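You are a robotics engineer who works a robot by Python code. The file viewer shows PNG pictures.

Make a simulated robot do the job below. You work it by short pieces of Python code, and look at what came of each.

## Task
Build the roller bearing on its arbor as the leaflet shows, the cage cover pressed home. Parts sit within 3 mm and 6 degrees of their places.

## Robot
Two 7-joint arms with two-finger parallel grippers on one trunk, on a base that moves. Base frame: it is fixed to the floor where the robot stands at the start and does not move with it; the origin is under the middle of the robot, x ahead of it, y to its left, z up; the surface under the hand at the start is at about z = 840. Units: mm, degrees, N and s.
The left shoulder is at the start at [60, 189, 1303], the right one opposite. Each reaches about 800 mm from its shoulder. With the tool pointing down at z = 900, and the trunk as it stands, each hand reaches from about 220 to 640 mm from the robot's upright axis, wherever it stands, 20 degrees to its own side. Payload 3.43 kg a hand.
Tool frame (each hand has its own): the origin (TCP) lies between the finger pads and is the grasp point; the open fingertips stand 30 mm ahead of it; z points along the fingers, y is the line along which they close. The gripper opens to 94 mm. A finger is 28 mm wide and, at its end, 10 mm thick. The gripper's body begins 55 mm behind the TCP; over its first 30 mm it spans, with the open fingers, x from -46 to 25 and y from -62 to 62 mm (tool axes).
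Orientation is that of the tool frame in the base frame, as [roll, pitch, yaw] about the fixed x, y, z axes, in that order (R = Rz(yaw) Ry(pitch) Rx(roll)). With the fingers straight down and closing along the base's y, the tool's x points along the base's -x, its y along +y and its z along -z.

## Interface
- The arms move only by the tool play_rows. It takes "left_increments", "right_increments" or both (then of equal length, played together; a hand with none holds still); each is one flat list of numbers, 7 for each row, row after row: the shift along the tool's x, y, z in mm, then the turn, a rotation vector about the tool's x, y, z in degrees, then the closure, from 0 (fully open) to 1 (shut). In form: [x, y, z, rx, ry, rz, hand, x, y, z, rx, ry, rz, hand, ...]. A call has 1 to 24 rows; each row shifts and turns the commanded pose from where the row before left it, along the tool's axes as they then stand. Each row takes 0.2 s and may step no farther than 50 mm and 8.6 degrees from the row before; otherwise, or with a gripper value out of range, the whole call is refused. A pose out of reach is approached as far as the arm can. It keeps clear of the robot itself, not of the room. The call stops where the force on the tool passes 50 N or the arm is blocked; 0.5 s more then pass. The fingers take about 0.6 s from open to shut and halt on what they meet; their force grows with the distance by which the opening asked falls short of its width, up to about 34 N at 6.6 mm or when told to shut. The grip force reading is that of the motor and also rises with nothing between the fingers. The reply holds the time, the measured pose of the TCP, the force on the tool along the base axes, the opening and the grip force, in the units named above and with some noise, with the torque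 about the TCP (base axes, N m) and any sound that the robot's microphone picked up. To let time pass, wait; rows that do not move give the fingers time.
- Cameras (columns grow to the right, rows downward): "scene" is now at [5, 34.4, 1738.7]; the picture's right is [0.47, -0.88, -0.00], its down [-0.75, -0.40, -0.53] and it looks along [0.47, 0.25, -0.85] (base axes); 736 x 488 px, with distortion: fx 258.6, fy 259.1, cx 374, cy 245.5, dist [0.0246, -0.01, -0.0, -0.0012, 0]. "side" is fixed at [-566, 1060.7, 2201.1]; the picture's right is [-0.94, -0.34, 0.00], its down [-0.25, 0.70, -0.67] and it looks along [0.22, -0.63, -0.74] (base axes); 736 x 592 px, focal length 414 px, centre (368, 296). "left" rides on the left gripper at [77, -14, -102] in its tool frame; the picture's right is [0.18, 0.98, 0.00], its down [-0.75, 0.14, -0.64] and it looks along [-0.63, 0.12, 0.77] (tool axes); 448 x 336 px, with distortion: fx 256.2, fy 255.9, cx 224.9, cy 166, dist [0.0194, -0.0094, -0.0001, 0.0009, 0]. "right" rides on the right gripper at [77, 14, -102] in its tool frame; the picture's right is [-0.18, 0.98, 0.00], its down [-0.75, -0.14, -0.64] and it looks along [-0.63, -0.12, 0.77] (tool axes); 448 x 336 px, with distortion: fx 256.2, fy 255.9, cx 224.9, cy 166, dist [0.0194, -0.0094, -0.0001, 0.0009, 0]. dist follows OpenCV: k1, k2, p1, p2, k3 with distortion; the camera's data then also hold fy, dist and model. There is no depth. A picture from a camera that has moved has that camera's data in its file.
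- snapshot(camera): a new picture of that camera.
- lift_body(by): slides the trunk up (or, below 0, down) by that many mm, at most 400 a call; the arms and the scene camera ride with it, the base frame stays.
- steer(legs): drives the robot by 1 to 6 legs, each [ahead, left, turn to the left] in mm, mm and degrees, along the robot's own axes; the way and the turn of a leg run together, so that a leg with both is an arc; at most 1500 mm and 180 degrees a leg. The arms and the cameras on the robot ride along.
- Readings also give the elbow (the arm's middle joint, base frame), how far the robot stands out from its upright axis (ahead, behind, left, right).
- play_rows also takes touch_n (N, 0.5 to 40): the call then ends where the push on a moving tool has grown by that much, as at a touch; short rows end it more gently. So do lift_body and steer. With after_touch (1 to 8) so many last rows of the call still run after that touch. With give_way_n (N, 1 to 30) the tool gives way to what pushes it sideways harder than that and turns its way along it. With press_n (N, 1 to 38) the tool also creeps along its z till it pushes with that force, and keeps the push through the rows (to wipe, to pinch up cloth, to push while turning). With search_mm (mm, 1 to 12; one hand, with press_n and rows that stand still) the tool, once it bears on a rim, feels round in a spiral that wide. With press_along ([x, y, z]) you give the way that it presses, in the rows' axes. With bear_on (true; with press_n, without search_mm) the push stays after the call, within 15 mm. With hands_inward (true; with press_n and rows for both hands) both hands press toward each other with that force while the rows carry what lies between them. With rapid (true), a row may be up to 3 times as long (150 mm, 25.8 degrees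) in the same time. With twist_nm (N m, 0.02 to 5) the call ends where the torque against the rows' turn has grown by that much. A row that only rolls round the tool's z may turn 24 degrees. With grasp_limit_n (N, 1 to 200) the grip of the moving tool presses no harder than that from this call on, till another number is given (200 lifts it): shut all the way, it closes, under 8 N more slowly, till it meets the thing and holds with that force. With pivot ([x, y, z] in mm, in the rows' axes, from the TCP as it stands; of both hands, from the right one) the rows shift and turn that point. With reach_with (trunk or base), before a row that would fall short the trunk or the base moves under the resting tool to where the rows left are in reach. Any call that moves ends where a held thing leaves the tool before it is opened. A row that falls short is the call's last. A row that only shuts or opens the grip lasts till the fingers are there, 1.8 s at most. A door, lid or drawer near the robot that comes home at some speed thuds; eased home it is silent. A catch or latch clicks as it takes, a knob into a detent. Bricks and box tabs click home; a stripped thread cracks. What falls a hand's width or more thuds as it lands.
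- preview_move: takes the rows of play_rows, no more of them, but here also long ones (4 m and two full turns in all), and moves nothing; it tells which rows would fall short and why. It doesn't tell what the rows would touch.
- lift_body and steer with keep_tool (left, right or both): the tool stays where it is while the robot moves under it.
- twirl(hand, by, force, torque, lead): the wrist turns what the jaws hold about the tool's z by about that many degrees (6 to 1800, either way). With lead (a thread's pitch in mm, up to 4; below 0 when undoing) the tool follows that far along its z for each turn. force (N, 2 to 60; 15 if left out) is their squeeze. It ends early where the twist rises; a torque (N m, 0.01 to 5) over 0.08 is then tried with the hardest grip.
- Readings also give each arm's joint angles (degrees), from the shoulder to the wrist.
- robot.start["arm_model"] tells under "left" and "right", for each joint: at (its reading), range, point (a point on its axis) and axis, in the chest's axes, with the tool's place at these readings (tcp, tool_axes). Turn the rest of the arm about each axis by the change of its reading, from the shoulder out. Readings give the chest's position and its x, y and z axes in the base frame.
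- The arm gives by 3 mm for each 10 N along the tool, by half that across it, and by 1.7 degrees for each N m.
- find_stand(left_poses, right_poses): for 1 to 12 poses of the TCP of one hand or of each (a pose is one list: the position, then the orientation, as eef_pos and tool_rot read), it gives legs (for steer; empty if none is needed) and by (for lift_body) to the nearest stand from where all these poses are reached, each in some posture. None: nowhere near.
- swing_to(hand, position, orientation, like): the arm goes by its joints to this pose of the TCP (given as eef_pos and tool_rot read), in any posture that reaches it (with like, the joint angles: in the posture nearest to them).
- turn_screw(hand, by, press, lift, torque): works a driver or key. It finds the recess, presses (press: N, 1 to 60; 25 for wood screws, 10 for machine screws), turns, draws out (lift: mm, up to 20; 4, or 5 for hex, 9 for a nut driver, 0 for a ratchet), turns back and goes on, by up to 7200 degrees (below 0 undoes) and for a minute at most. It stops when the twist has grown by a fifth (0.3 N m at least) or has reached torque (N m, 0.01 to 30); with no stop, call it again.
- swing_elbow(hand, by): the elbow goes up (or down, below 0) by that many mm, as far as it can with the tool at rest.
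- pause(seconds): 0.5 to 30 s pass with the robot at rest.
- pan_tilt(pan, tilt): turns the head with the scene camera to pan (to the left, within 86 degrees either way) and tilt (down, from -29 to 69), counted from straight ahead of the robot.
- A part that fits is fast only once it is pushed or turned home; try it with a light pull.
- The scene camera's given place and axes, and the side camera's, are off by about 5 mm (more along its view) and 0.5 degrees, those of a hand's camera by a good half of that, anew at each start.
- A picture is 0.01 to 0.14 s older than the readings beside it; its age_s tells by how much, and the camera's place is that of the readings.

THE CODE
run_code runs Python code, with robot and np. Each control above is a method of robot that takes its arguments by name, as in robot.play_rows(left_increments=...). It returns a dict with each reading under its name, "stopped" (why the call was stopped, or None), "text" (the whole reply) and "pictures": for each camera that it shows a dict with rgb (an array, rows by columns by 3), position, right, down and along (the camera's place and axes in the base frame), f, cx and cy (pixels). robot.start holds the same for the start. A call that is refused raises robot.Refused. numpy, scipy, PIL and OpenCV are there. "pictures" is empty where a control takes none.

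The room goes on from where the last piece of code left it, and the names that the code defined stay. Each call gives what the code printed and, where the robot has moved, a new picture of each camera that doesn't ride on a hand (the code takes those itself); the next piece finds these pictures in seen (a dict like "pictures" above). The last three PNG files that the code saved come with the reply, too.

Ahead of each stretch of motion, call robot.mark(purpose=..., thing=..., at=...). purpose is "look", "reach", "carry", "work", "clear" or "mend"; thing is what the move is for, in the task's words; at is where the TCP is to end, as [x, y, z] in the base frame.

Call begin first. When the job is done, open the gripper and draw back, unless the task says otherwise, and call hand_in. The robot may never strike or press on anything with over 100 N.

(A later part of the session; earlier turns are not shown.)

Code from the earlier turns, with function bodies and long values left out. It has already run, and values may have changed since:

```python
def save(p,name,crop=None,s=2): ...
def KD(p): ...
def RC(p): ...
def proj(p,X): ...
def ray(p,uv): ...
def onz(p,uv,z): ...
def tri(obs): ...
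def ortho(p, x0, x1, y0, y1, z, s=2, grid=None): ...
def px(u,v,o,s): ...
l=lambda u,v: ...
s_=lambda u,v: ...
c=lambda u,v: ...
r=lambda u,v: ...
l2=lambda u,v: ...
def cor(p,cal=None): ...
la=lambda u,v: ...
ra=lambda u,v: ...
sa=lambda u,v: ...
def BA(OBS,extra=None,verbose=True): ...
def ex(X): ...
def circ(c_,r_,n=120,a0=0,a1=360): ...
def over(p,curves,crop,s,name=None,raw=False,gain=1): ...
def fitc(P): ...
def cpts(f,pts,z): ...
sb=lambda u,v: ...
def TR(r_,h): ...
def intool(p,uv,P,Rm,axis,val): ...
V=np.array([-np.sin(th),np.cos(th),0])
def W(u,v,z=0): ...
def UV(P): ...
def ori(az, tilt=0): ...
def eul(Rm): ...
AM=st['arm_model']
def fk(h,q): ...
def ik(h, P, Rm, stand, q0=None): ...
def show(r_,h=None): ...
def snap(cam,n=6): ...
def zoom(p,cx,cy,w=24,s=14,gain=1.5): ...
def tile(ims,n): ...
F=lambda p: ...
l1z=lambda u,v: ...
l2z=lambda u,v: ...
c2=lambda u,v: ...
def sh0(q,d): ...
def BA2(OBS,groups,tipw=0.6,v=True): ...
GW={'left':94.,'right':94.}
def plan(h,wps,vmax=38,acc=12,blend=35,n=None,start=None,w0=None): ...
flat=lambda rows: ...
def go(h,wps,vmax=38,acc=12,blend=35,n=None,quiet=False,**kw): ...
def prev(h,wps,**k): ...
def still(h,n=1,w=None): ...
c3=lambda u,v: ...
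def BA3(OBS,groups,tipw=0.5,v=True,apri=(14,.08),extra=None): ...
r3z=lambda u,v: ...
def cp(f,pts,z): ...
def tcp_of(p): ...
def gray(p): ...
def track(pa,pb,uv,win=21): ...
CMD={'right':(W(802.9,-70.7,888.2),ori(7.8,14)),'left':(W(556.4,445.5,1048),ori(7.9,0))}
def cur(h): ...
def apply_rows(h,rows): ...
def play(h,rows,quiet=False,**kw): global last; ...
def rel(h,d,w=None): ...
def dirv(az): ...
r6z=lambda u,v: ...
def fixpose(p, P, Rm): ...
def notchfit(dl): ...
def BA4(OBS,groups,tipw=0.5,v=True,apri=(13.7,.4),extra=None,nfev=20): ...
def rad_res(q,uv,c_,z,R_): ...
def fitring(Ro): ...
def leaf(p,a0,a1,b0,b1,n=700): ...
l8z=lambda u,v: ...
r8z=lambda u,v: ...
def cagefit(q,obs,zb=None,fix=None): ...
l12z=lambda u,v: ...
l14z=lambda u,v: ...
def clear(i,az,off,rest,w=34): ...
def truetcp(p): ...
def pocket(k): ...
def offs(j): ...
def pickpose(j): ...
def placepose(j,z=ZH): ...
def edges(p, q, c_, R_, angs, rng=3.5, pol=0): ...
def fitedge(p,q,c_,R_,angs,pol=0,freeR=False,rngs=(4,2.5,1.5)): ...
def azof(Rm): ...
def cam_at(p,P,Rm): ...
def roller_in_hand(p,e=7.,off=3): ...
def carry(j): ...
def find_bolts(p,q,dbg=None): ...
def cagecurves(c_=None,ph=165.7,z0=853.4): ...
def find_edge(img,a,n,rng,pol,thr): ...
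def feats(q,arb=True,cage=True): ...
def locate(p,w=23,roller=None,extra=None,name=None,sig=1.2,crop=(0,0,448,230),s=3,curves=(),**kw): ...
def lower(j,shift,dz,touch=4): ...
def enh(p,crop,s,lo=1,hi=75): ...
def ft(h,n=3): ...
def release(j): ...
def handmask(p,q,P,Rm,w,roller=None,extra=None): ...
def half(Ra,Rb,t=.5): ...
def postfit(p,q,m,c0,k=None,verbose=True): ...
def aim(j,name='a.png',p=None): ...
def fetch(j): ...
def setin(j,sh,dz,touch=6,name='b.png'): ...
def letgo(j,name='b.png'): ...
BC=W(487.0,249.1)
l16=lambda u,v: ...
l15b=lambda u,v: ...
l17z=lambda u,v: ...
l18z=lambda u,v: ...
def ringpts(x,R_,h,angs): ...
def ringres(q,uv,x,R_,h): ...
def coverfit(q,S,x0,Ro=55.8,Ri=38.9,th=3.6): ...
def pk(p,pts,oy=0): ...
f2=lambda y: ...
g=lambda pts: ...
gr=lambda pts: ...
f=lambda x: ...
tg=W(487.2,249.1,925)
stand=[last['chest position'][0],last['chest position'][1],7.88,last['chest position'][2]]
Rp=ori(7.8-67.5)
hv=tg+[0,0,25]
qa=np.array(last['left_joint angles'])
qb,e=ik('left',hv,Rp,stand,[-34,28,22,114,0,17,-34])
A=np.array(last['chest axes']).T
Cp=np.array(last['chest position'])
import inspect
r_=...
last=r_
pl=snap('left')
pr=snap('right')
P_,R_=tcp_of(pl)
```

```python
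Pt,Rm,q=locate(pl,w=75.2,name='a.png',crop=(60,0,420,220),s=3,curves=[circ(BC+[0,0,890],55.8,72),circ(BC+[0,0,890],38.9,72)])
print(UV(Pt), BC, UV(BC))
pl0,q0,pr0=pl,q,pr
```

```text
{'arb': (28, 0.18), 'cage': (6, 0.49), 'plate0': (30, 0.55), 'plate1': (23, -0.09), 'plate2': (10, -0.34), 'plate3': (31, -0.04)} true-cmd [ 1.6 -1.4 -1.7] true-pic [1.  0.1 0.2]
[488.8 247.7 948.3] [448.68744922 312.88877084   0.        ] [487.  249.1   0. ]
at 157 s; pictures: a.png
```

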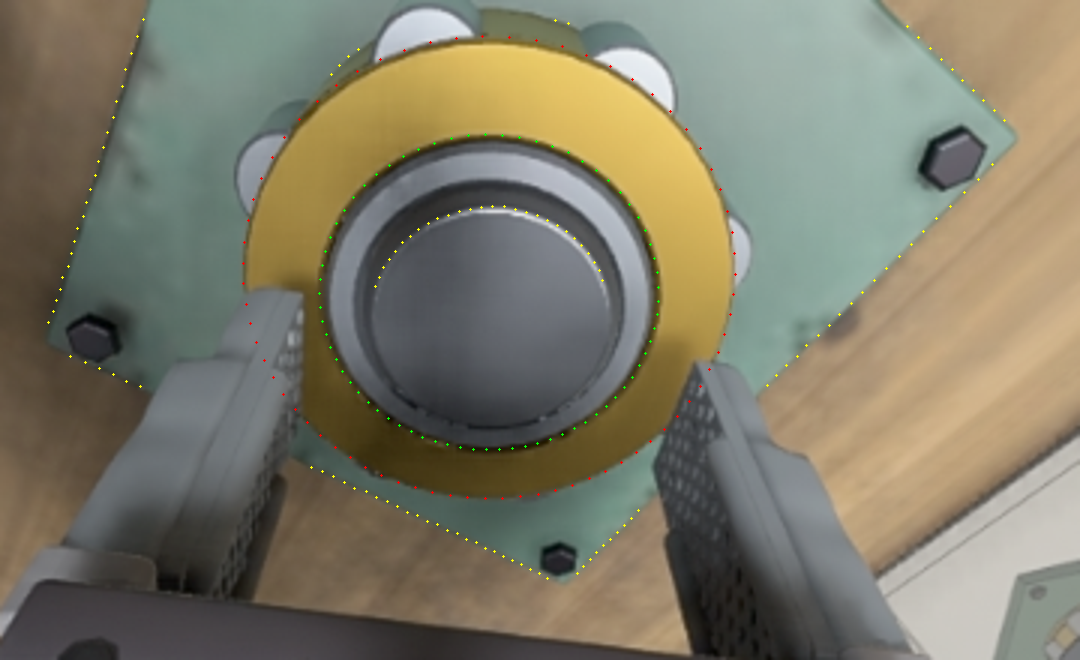

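```python
tgt=W(486.2,250.0,924.5)
prev('left',[(tgt,Rp,86)])
r_=go('left',[(tgt,Rp,86)],vmax=14,acc=6)
robot.mark(purpose='work',thing='cage cover',at=[float(x) for x in W(487.2,249.1,918)])
r_=play('left',still('left',6,86),press_n=32)
print(r_['text'])
pl=snap('left'); pr=snap('right')
save(pl,'l.png',crop=(40,0,440,230),s=2.5); save(pr,'r.png',crop=(170,80,320,215),s=6)
```

```text
3 rows every row is in reach
stopped: None | t 158.4
left uvz [486.2 249.  925.5] xyz [447.9, 312.7, 925.5] [-179.8, -0.3, 120.2] F [0.5, -0.8, -0.5] T [-0.03, 0.01, 0.03] w 86.5 g 0.0 [-34.3, 35.5, 13.1, 118.3, 0.4, 13.3, -33.8]
["left joints allow a turn about the tool's z of: [140.0, -200.0]", 'robot x, y, heading: [117.1, 264.4, 8.2]']
cmd [486.2 250.  924.5]
stopped: None | t 160.0
left uvz [487.3 250.1 921.6] xyz [448.9, 313.9, 921.6] [180.0, 0.0, 120.2] F [-0.57, 3.13, 24.68] T [0.06, 0.19, -0.03] w 86.0 g 0.1 [-34.2, 36.3, 13.4, 117.7, 0.1, 12.7, -33.5]
["left joints allow a turn about the tool's z of: [140.0, -200.0]", 'robot x, y, heading: [117.1, 264.4, 8.2]', 'heard: snap']
cmd [487.3 250.1 921.6]
clock: 160.0
left_eef_pos: [448.9, 313.9, 921.6]
left_tool_rot: [180.0, 0.0, 120.2]
left_wrist_force: [-1.2, 4.3, 30.2]
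left_mean force: [-0.57, 3.13, 24.68]
left_ft_torque: [0.06, 0.19, -0.03]
left_width: 86.0
left_finger_force: 0.1
left_joint angles: [-34.2, 36.3, 13.4, 117.7, 0.1, 12.7, -33.5]
left_elbow: [365.7, 353.3, 1383.3]
right_eef_pos: [461.7, 198.7, 985.2]
right_tool_rot: [-179.8, 10.0, -82.2]
right_wrist_force: [-0.4, -0.4, 0.0]
right_mean force: [0.08, 0.12, 0.05]
right_ft_torque: [0.03, 0.0, 0.04]
right_width: 69.3
right_finger_force: 0.1
right_joint angles: [-8.7, -0.2, 45.6, 112.0, 25.8, 22.9, -105.0]
right_elbow: [338.1, 125.7, 1421.4]
left joints allow a turn about the tool's z of: [140.0, -200.0]
trunk travel left (down, up): [-750.0, 240.0]
robot x, y, heading: [117.1, 264.4, 8.2]
stands out: [392.0, 265.0, 280.0, 263.0]
chest position: [118.4, 265.1, 1178.0]
chest axes: [[0.9905, 0.1372, 0.0007], [-0.1372, 0.9905, -0.0002], [-0.0007, 0.0001, 1.0]]
head pan, tilt: [28.2, 57.7]
heard: snap
at 160 s; pictures: scene, side, l.png, r.png
```

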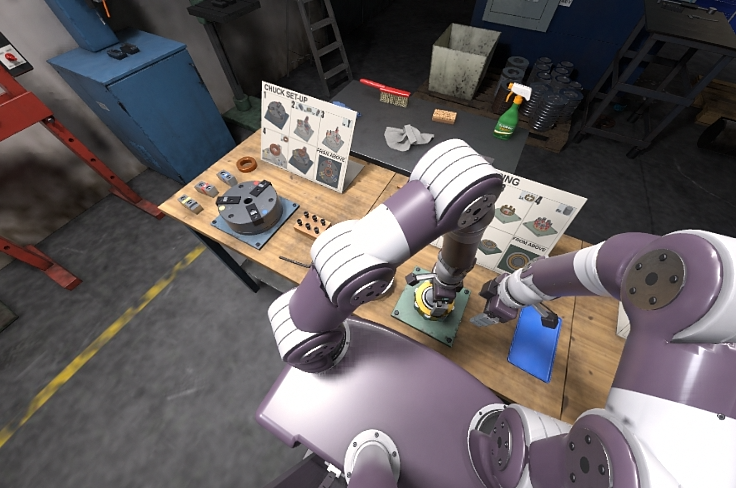

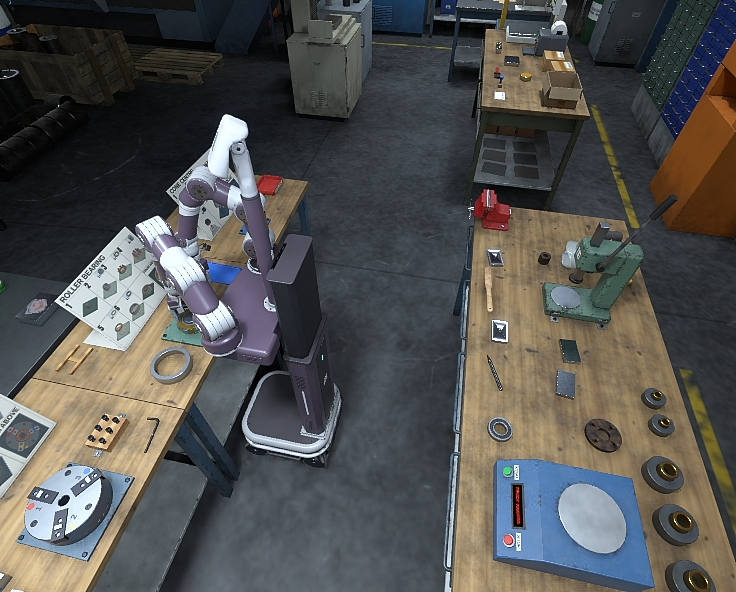

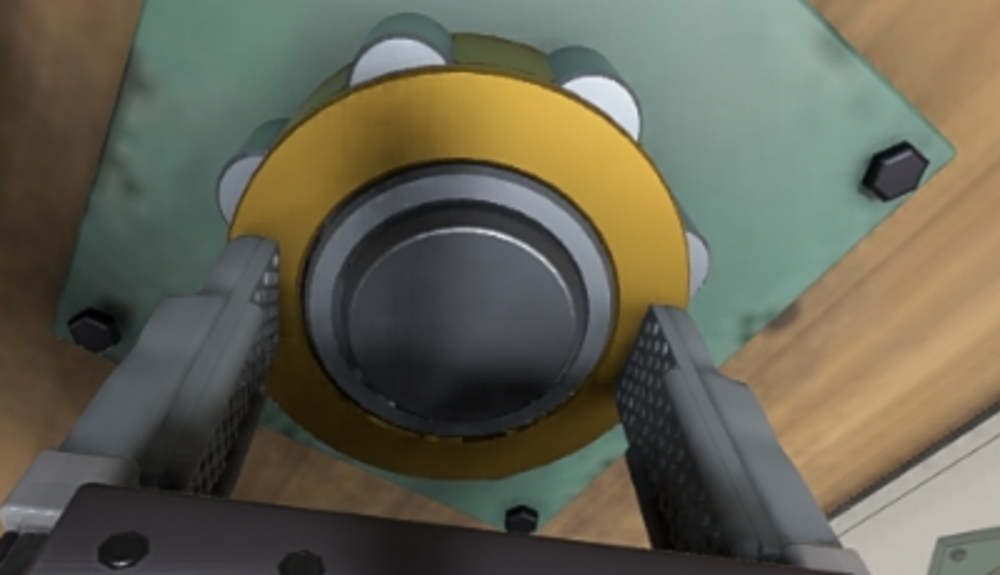

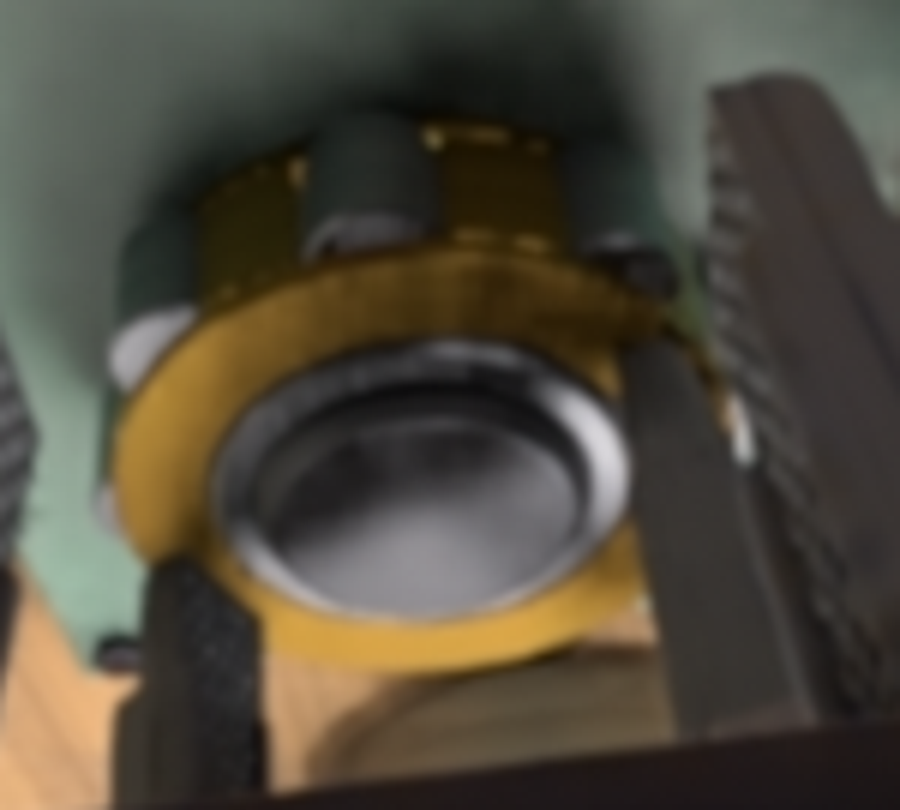

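```python
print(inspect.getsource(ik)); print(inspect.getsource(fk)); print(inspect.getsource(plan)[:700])
RR,RL=ori(97.8),ori(-82.2)
def both(rl,rr,dl=0,dr=0):
    rl=still('left',dl)+list(rl); rr=still('right',dr)+list(rr); n=max(len(rl),len(rr))
    pad=lambda r:r+[[0,0,0,0,0,0,r[-1][6]]]*(n-len(r))
    return pad(rl),pad(rr)
def play2(rl,rr,track=True,**kw):
    global last
    r_=robot.play_rows(left_increments=flat(rl),right_increments=flat(rr),**kw); last=r_
    for h,rows in (('left',rl),('right',rr)):
        GW[h]=94*(1-rows[-1][6])
        CMD[h]=TR(r_,h) if (r_['stopped'] or not track) else apply_rows(h,rows)
    show(r_); return r_
OR=np.array([469.5,453.5]); D0=75.8
Pl=cur('left')[0]
rl,pl_=plan('left',[(Pl+[0,0,45],cur('left')[1],80),(W(OR[0],OR[1]+D0+5,950),RL,70),(W(OR[0],OR[1]+D0+5,930),RL,70)],blend=30)
rr,pr_=plan('right',[(W(OR[0],OR[1]-D0-5,955),RR,70),(W(OR[0],OR[1]-D0-5,930),RR,70)],blend=30)
print(len(rl),len(rr))
a,b=both(rl,rr,0,3)
for i in range(len(a)):
    l=pl_[min(i,len(pl_)-1)]; r=(pr_[min(i-3,len(pr_)-1)] if i>=3 else cur('right'))
    print(i,UV(l[0]),UV(r[0]))
print(robot.preview_move(left_increments=flat(a),right_increments=flat(b))['text'])
```

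```text
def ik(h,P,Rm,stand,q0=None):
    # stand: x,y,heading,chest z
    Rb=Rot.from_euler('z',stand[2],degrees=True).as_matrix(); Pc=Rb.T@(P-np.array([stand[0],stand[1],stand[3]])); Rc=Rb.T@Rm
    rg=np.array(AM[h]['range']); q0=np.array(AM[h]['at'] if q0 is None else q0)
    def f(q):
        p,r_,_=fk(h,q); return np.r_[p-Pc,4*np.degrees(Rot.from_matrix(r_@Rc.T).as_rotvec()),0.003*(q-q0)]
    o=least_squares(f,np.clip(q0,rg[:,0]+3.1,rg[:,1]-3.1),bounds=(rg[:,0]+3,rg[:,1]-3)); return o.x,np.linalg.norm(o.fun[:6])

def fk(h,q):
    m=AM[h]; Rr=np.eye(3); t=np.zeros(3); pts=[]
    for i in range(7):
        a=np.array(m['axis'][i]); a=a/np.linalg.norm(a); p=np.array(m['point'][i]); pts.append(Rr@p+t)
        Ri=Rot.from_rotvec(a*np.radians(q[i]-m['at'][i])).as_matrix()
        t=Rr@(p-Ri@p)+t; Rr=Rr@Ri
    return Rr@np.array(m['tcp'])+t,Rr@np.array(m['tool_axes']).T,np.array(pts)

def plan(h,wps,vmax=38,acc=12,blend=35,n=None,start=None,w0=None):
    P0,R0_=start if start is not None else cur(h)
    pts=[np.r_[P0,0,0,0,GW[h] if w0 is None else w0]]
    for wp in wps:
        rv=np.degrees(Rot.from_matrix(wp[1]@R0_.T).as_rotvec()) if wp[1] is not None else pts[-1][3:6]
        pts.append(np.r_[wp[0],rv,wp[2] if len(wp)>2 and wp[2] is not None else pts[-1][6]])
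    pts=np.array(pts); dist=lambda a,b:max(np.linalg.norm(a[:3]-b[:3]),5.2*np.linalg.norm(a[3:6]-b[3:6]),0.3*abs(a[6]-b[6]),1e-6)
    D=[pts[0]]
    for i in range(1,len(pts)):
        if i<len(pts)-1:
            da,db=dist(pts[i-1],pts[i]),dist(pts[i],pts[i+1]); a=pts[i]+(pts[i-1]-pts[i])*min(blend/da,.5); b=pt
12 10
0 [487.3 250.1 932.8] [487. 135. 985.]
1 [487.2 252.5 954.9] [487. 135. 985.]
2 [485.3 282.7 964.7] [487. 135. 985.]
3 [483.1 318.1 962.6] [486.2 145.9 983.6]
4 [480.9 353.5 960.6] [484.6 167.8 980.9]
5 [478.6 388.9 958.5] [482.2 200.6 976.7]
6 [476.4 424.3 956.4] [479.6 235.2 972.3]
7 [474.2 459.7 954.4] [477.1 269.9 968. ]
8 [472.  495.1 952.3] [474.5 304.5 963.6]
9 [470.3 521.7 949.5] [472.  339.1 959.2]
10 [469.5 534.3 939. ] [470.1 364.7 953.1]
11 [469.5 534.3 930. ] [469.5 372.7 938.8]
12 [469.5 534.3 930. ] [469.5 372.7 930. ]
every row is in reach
at 160 s; pictures: scene, side
```

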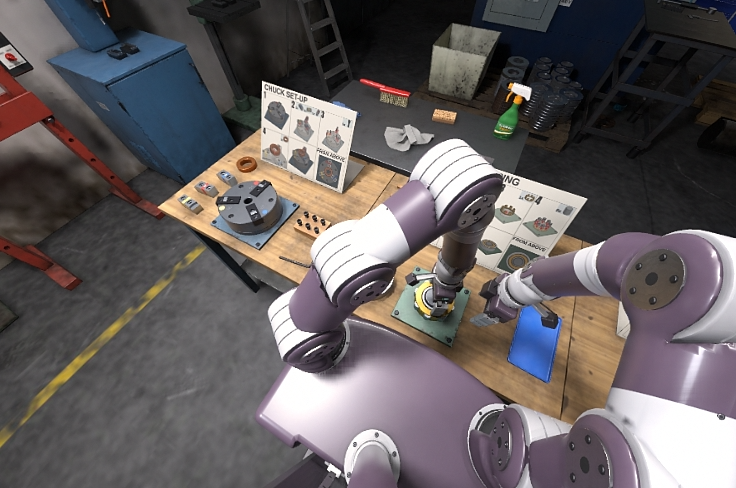

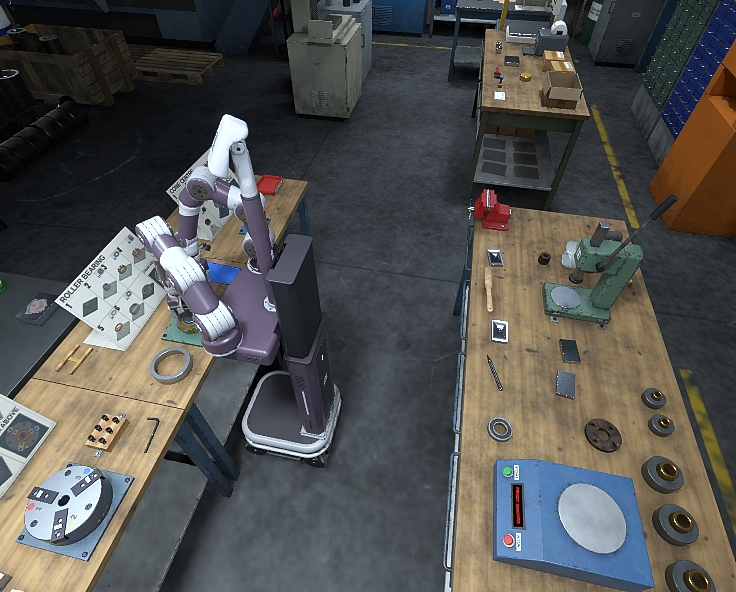

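```python
def wrows(h,Rm,ds): return [list(Rm.T@W(*d))+[0,0,0,1-70/94] for d in ds]
dl=[(0,0,-53),(0,-5,0),(0,0,70),(17.8,-204,0),(0,0,-56)]; dr=[(0,0,-53),(0,5,0),(0,0,70),(17.8,-204,0),(0,0,-56)]
print(robot.preview_move(left_increments=flat(a+wrows('left',RL,dl)),right_increments=flat(b+wrows('right',RR,dr)))['text'])
for cz in (1178,1140):
  st=[118.4,265.1,7.9,cz]
  for h,Rm,sg in (('left',RL,1),('right',RR,-1)):
    q_=np.array(last[h+'_joint angles'],float)
    pth=([p[:2] for p in (pl_ if h=='left' else pr_)]+[(W(469.5,453.5+sg*75.8,z),Rm) for z in (900,877,910,947)]+[(W(469.5+17.8*t,453.5-204*t+sg*75.8,947),Rm) for t in (.25,.5,.75,1)]+[(W(487.3,249.5+sg*75.8,z),Rm) for z in (920,891)])
    for i,(P,R_) in enumerate(pth):
        q_,e=ik(h,P,R_,st,q_)
        if i%3==0 or i==len(pth)-1: print(cz,h,UV(P),q_.round(0),round(e,2))
```

```text
every row is in reach
1178 left [487.3 250.1 932.8] [-34.  35.  13. 118.   0.  15. -34.] 0.0
1178 left [483.1 318.1 962.6] [-23.  26.  13. 127.   0.  14. -50.] 0.0
1178 left [476.4 424.3 956.4] [ -2.  24.  16. 132.   0.   8. -79.] 0.0
1178 left [470.3 521.7 949.5] [  18.   26.   16.  130.    0.    8. -108.] 0.0
1178 left [469.5 529.3 900. ] [  20.   34.   20.  126.   -0.    0. -110.] 0.0
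1178 left [469.5 529.3 947. ] [  20.   26.   16.  130.   -0.    8. -110.] 0.0
1178 left [482.8 376.3 947. ] [-12.  27.  16. 129.   0.   8. -78.] 0.0
1178 left [487.3 325.3 891. ] [-22.  38.  18. 121.   1.   3. -69.] 0.0
1178 right [486.2 145.9 983.6] [ -11.    2.   45.  111.   25.   23. -102.] 0.0
1178 right [479.6 235.2 972.3] [-30.  11.  39. 107.  14.  21. -73.] 0.0
1178 right [472.  339.1 959.2] [-47.  24.  33.  94.   2.  29. -45.] 0.0
1178 right [469.5 372.7 930. ] [-51.  32.  31.  87.   0.  30. -39.] 0.0
1178 right [469.5 377.7 910. ] [-51.  36.  32.  84.   0.  28. -39.] 0.0
1178 right [478.4 275.7 947. ] [-39.  20.  36. 101.   0.  23. -51.] 0.0
1178 right [487.3 173.7 920. ] [-23.  18.  42. 107.   0.  13. -67.] 0.0
1178 right [487.3 173.7 891. ] [-23.  23.  44. 104.   0.   9. -67.] 0.0
1140 left [487.3 250.1 932.8] [-34.  29.  10. 120.   0.  20. -34.] 0.0
1140 left [483.1 318.1 962.6] [-23.  21.  10. 128.   0.  21. -50.] 0.0
1140 left [476.4 424.3 956.4] [ -2.  18.  12. 134.   0.  16. -79.] 0.0
1140 left [470.3 521.7 949.5] [  18.   20.   13.  132.   -0.   16. -108.] 0.0
1140 left [469.5 529.3 900. ] [  20.   28.   17.  129.   -0.    6. -110.] 0.0
1140 left [469.5 529.3 947. ] [  20.   20.   13.  132.   -0.   15. -110.] 0.0
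1140 left [482.8 376.3 947. ] [-12.  21.  13. 131.   0.  16. -78.] 0.0
1140 left [487.3 325.3 891. ] [-22.  31.  16. 124.   0.   9. -69.] 0.0
1140 right [486.2 145.9 983.6] [-11.  -3.  40. 113.  20.  29. -96.] 0.0
1140 right [479.6 235.2 972.3] [-30.   5.  37. 108.  11.  27. -69.] 0.0
1140 right [472.  339.1 959.2] [-47.  19.  32.  94.   2.  34. -45.] 0.0
1140 right [469.5 372.7 930. ] [-51.  27.  31.  87.   0.  35. -39.] 0.0
1140 right [469.5 377.7 910. ] [-51.  30.  32.  86.   0.  33. -39.] 0.0
1140 right [478.4 275.7 947. ] [-39.  14.  35. 101.   0.  29. -51.] 0.0
1140 right [487.3 173.7 920. ] [-23.  11.  41. 109.   0.  20. -67.] 0.0
1140 right [487.3 173.7 891. ] [-23.  15.  43. 106.   0.  15. -67.] 0.0
at 160 s; pictures: scene, side
```

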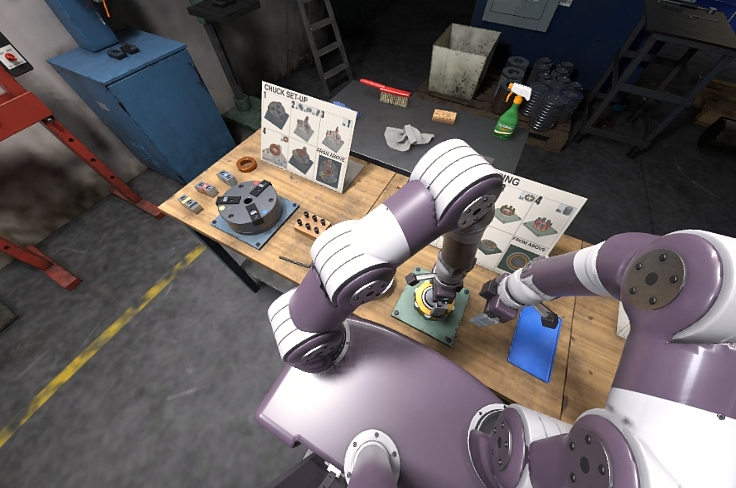

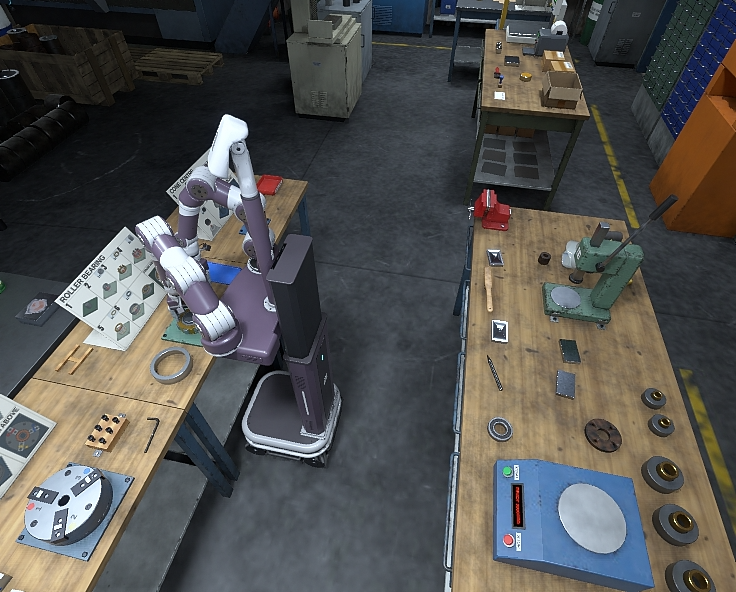

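```python
print(robot.start['chest position'], [ (np.array(AM['left']['point'][i]).round(0)) for i in range(3)])
ps=snap('side')
C_=np.array([118.4,265.1,0]); 
cur_=[np.array([W(*p) for p in [(152+du,246+265,z) for du in np.arange(-100,160,10)]]) for z in (1178,1100,1000,900,839)]
over(ps,cur_,(120,200,380,480),3.5,name='a.png',raw=True,gain=1.4)
```

```text
[0.9, 1.3, 1302.5] [array([ 58., 188., -99.]), array([ 58., 188.,   1.]), array([103., 190., 153.])]
at 160 s; pictures: a.png
```

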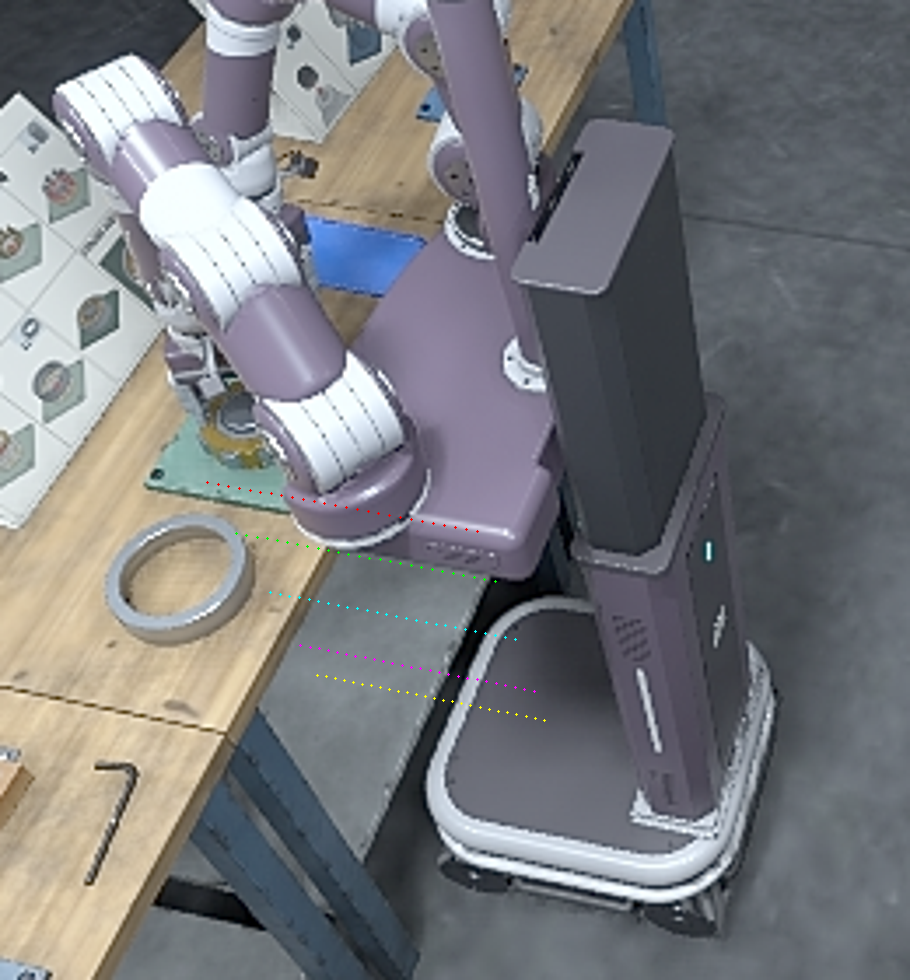

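```python
Pl=cur('left')[0]; ZH=950
rl,pl_=plan('left',[(Pl+[0,0,40],cur('left')[1],82),(W(OR[0],OR[1]+D0+5,ZH),RL,70)],blend=30)
rr,pr_=plan('right',[(W(OR[0],OR[1]-D0-5,ZH),RR,70)],blend=30)
a,b=both(rl,rr,0,3)
t=robot.preview_move(left_increments=flat(a),right_increments=flat(b))['text']; print(len(a),t)
print([tuple(UV(p[0])) for p in pl_][:4])
assert 'every row' in t
robot.mark(purpose='reach',thing='outer ring',at=[float(x) for x in W(OR[0],OR[1]+D0,877)])
r_=play2(a,b)
pl=snap('left'); pr=snap('right'); pl['cmd']=CMD['left']; pr['cmd']=CMD['right']
cs=[circ(W(*OR,878),71,90),circ(W(*OR,878),56.5,90),circ(W(*OR,839),71,90)]
over(pl,cs,(0,0,448,260),2.4,name='l.png'); over(pr,cs,(0,0,448,260),2.4,name='r.png')
```

```text
12 every row is in reach
[(np.float64(487.3), np.float64(250.1), np.float64(933.4)), (np.float64(487.0), np.float64(256.1), np.float64(955.3)), (np.float64(484.8), np.float64(290.6), np.float64(959.9)), (np.float64(482.5), np.float64(328.0), np.float64(958.4))]
stopped: None | t 162.9
left uvz [468.7 536.1 938.3] xyz [391.6, 594.7, 938.3] [-180.0, 0.2, 97.9] F [0.8, 0.0, 0.8] T [0.02, 0.01, 0.01] w 70.1 g 0.0 [21.4, 27.5, 16.7, 129.7, 1.1, 6.1, -112.5]
right uvz [467.  371.2 948.7] xyz [412.3, 431.1, 948.7] [180.0, -0.3, -82.4] F [1.2, -0.3, -0.3] T [0.01, 0.0, -0.01] w 69.3 g 0.0 [-51.2, 29.9, 28.9, 89.9, -0.4, 31.3, -38.2]
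["left joints allow a turn about the tool's z of: [60.0, -280.0]", "right joints allow a turn about the tool's z of: [210.0, -130.0]", 'robot x, y, heading: [117.1, 264.4, 8.2]']
at 163 s; pictures: scene, side, l.png, r.png
```

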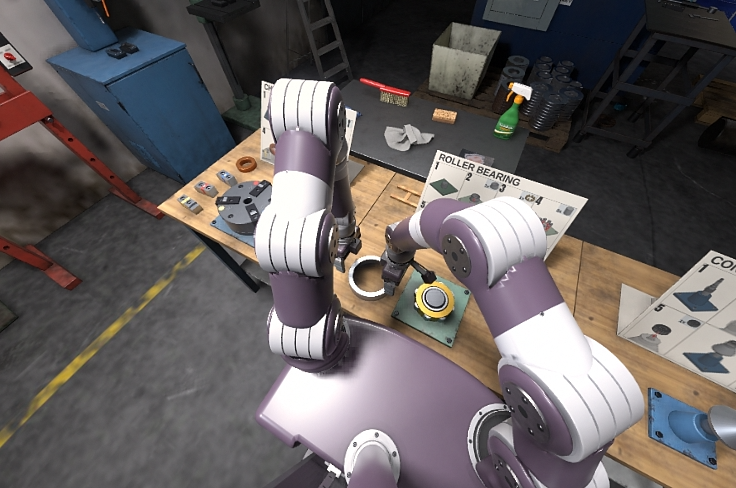

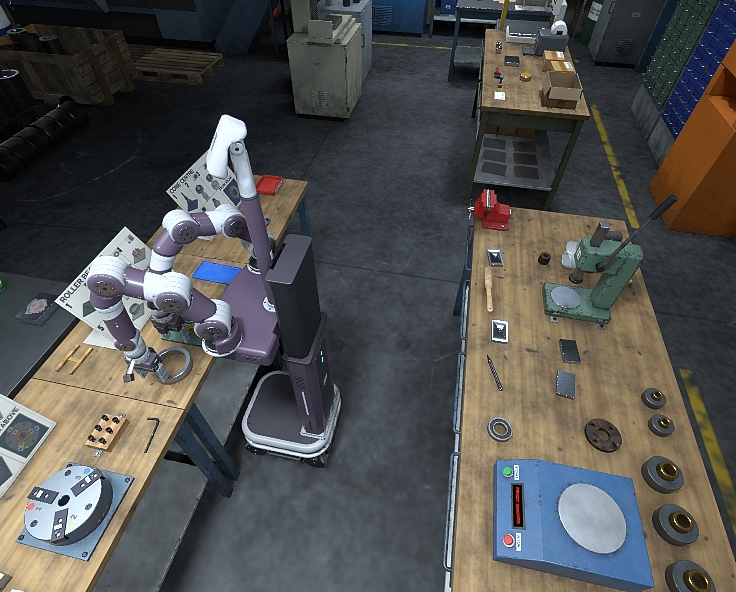

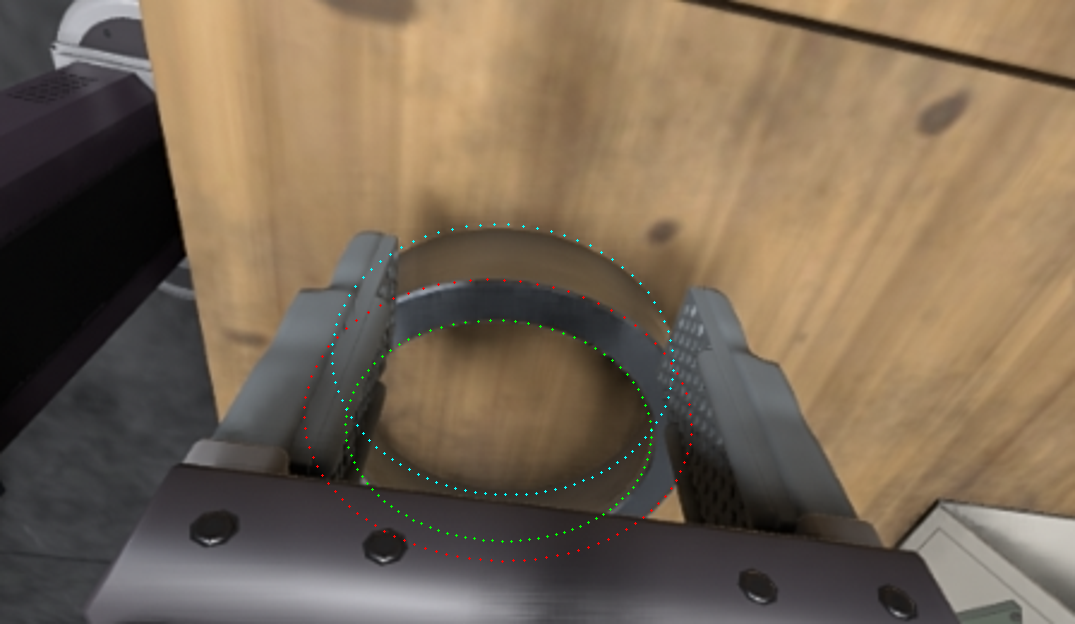

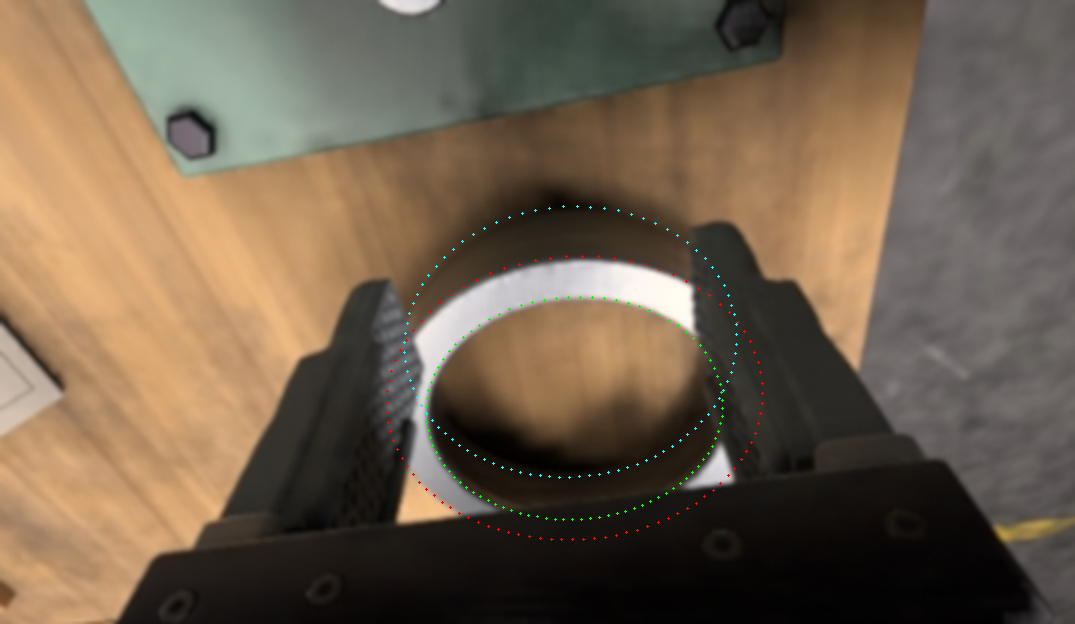

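```python
for p in (pl,pr):
    P,R_=tcp_of(p); print(UV(P),np.round(eul(R_),1))
save(pl,'l.png',crop=(120,70,330,230),s=5); save(pr,'r.png',crop=(140,70,350,230),s=5)
```

```text
[469.2 533.  936.8] [-179.9    0.2   98. ]
[466.  373.7 950.3] [179.9  -0.4 -82.3]
at 163 s; pictures: l.png, r.png
```

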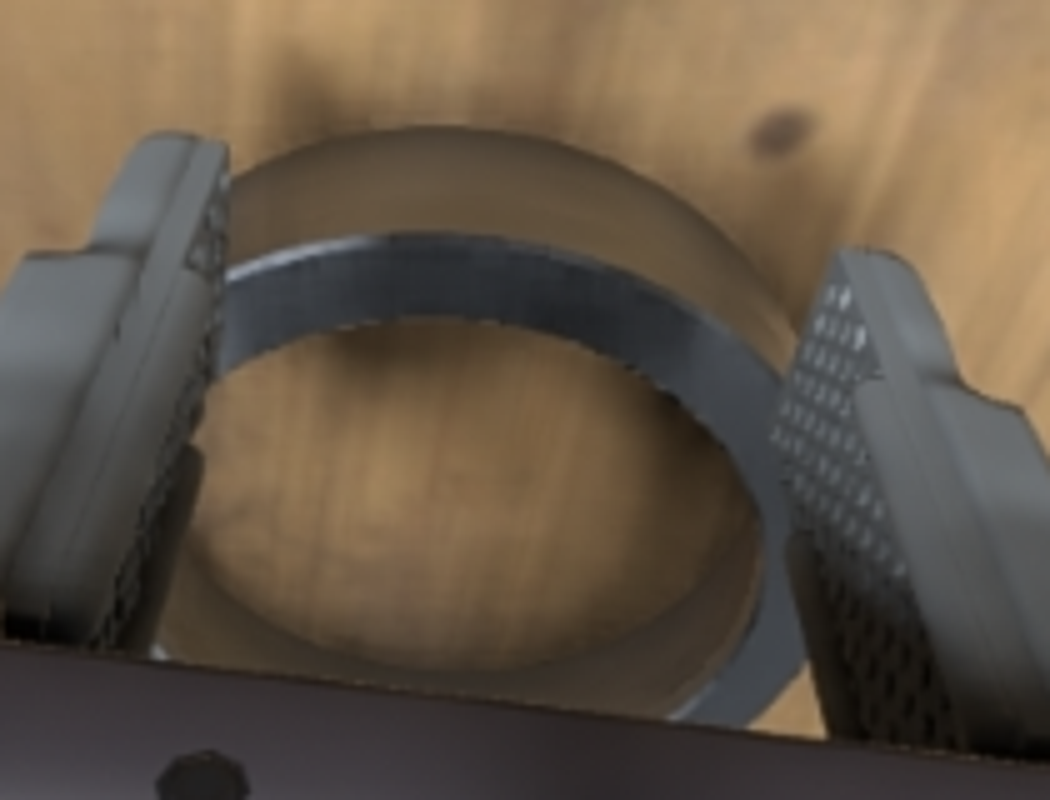

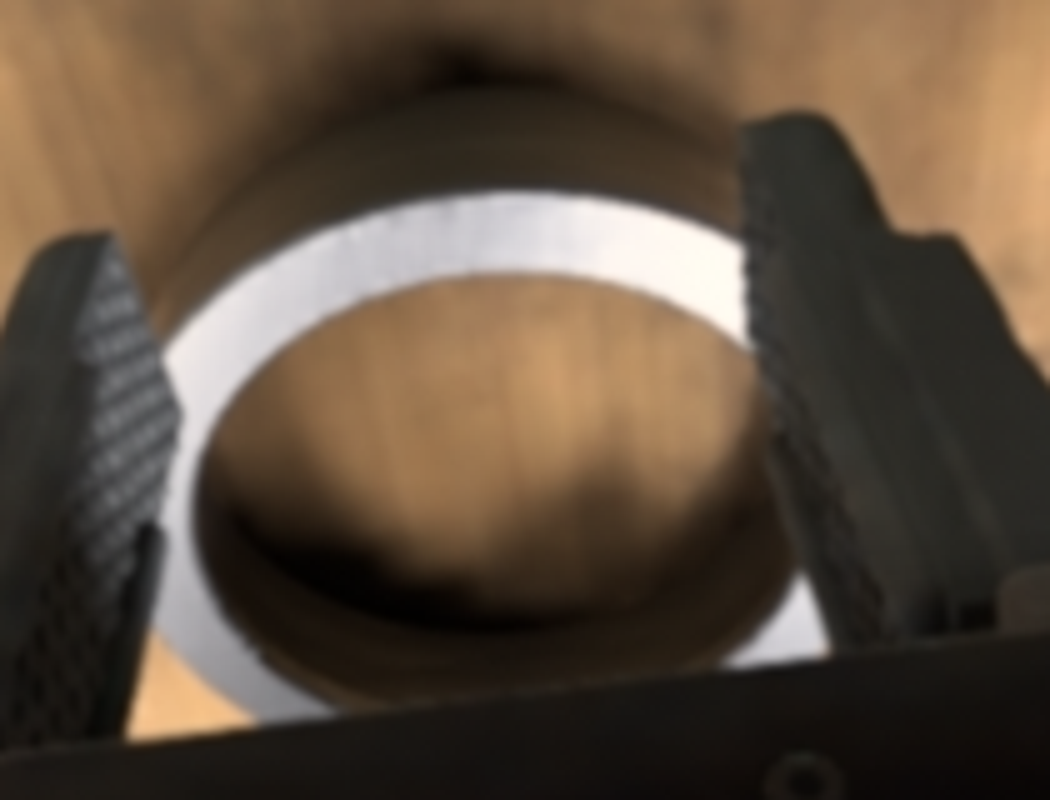

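```python
def fing(P,Rm,w):
    out=[]
    for sg in (1,-1):
        pts=[[x,sg*w/2,30] for x in np.arange(-14,14.1,2)]+[[xx,sg*w/2,z] for z in np.arange(-20,30.1,2.5) for xx in (-14,14)]
        out+=list(P+np.array(pts)@Rm.T)
    return np.array(out)
FIT={}
for p,h,az0,w,crop in ((pl,'left',97.8,70.1,(120,70,330,230)),(pr,'right',-82.2,69.3,(140,70,350,230))):
    P,R_=tcp_of(p); q=cor(p)
    c1=fitedge(p,q,W(*OR,878),71,az0+np.arange(-26,27,2.)); c2=fitedge(p,q,W(*OR,878),56.5,az0+np.r_[np.arange(-36,37,2.)]); c3=fitedge(p,q,W(*OR,839),71,az0+np.arange(-30,31,2.))
    print(h,[(UV(c[0]),round(c[2],2)) for c in (c1,c2,c3)],'rel to tcp',UV(c2[0]-P))
    over(p,[fing(P,R_,w),circ(c1[0],71,120),circ(c2[0],56.5,120),circ(c3[0],71,120)],crop,5,name=h[0]+'.png',gain=1.3)
```

```text
left [(array([469.7, 453.7, 878. ]), 0.06), (array([470.2, 453.6, 878. ]), 0.2), (array([470.5, 452.2, 839. ]), 0.08)] rel to tcp [  1.1 -79.4 -58.8]
right [(array([468.5, 455. , 878. ]), 0.05), (array([468.4, 454.1, 878. ]), 0.09), (array([469.9, 454.9, 839. ]), 0.16)] rel to tcp [  2.4  80.4 -72.3]
at 163 s; pictures: l.png, r.png
```

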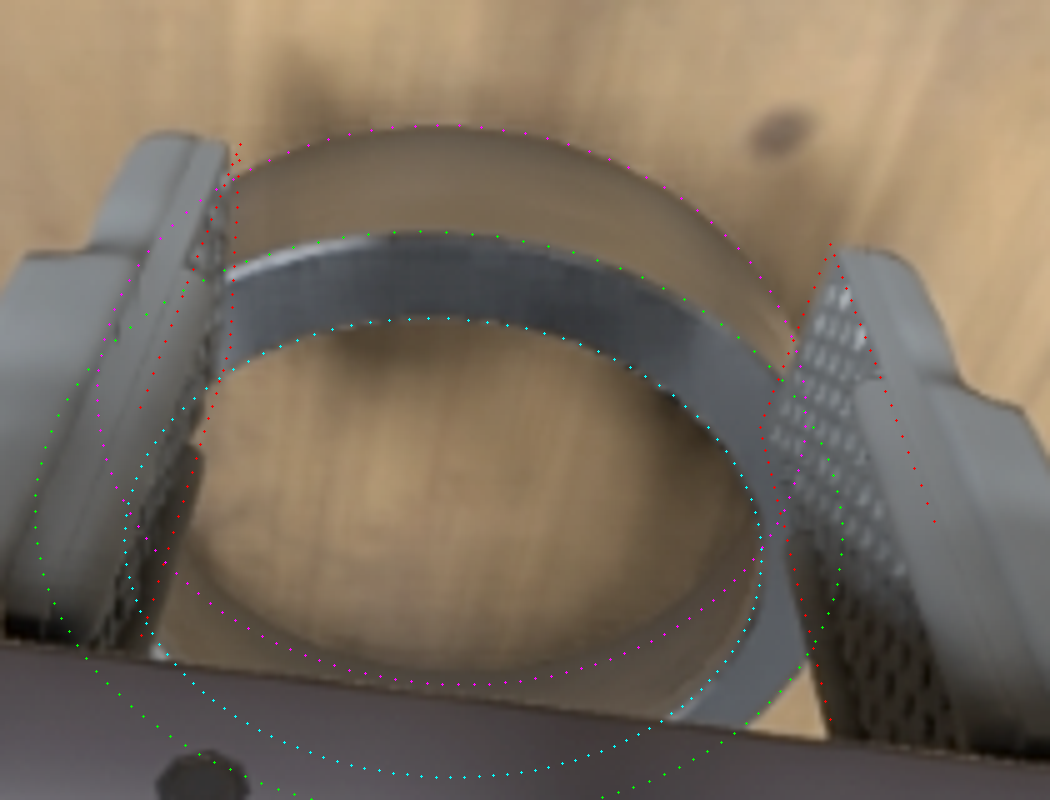

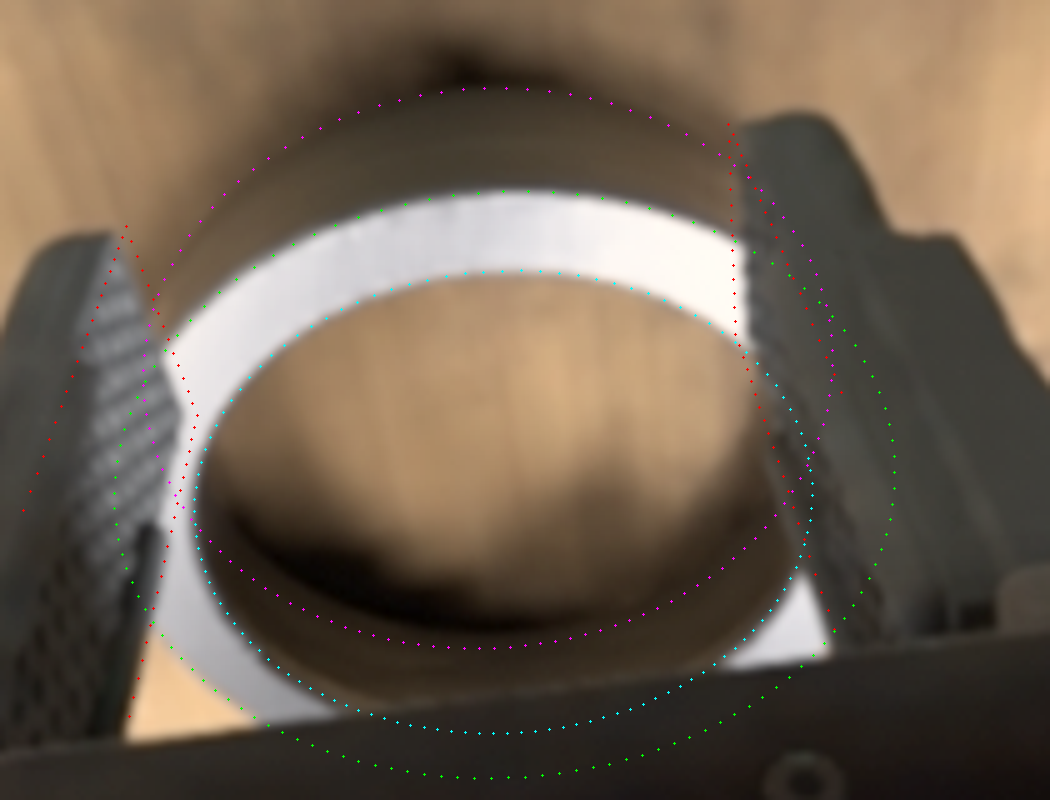

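```python
r_=robot.lift_body(by=-56); last=r_; show(r_); print(r_['chest position'])
pl=snap('left'); pr=snap('right')
def ringrel(p,az0,zt=878,c0=None):
    P,R_=tcp_of(p); q=cor(p); c0=OR if c0 is None else c0
    c1=fitedge(p,q,W(*c0,zt),71,az0+np.arange(-22,23,2.)); c2=fitedge(p,q,W(*c0,zt),56.5,az0+np.r_[np.arange(-30,31,2.)]); c3=fitedge(p,q,W(*c0,zt-39),71,az0+np.arange(-22,23,2.))
    print(p['cam'],'tcp',UV(P),np.round(eul(R_),1),[(UV(c[0]-P),round(c[2],2)) for c in (c1,c2,c3)])
    over(p,[circ(c1[0],71,120),circ(c2[0],56.5,120),circ(c3[0],71,120)],(110,70,350,240),4,name=p['cam'][0]+'.png',gain=1.3)
ringrel(pl,97.8); ringrel(pr,-82.2)
```

```text
stopped: None | t 164.1
left uvz [468.4 536.1 880.9] xyz [391.3, 594.7, 880.9] [-180.0, 0.2, 98.0] F [0.1, -0.1, -0.4] T [0.0, -0.03, 0.01] w 70.1 g 0.1 [21.6, 27.5, 16.9, 129.6, 1.0, 6.0, -112.5]
right uvz [466.8 373.4 894.4] xyz [411.8, 433.3, 894.4] [180.0, -0.2, -82.4] F [0.3, 0.8, 0.3] T [-0.05, 0.03, 0.0] w 69.3 g 0.0 [-51.3, 29.9, 29.0, 89.9, -0.3, 31.3, -38.3]
['robot x, y, heading: [117.1, 264.4, 8.2]']
[120.6, 265.6, 1122.7]
left tcp [469.5 534.4 879.7] [-180.     0.2   98. ] [(array([  1.4, -78.8,  -1.7]), 0.06), (array([  1.3, -78.8,  -1.7]), 0.05), (array([  4.5, -83.9, -40.7]), 0.18)]
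right tcp [466.3 374.9 894. ] [-180.    -0.3  -82.2] [(array([  2.7,  81.1, -16. ]), 0.02), (array([  2.7,  80. , -16. ]), 0.07), (array([  0.1,  81.2, -55. ]), 0.14)]
at 164 s; pictures: scene, side, l.png, r.png
```

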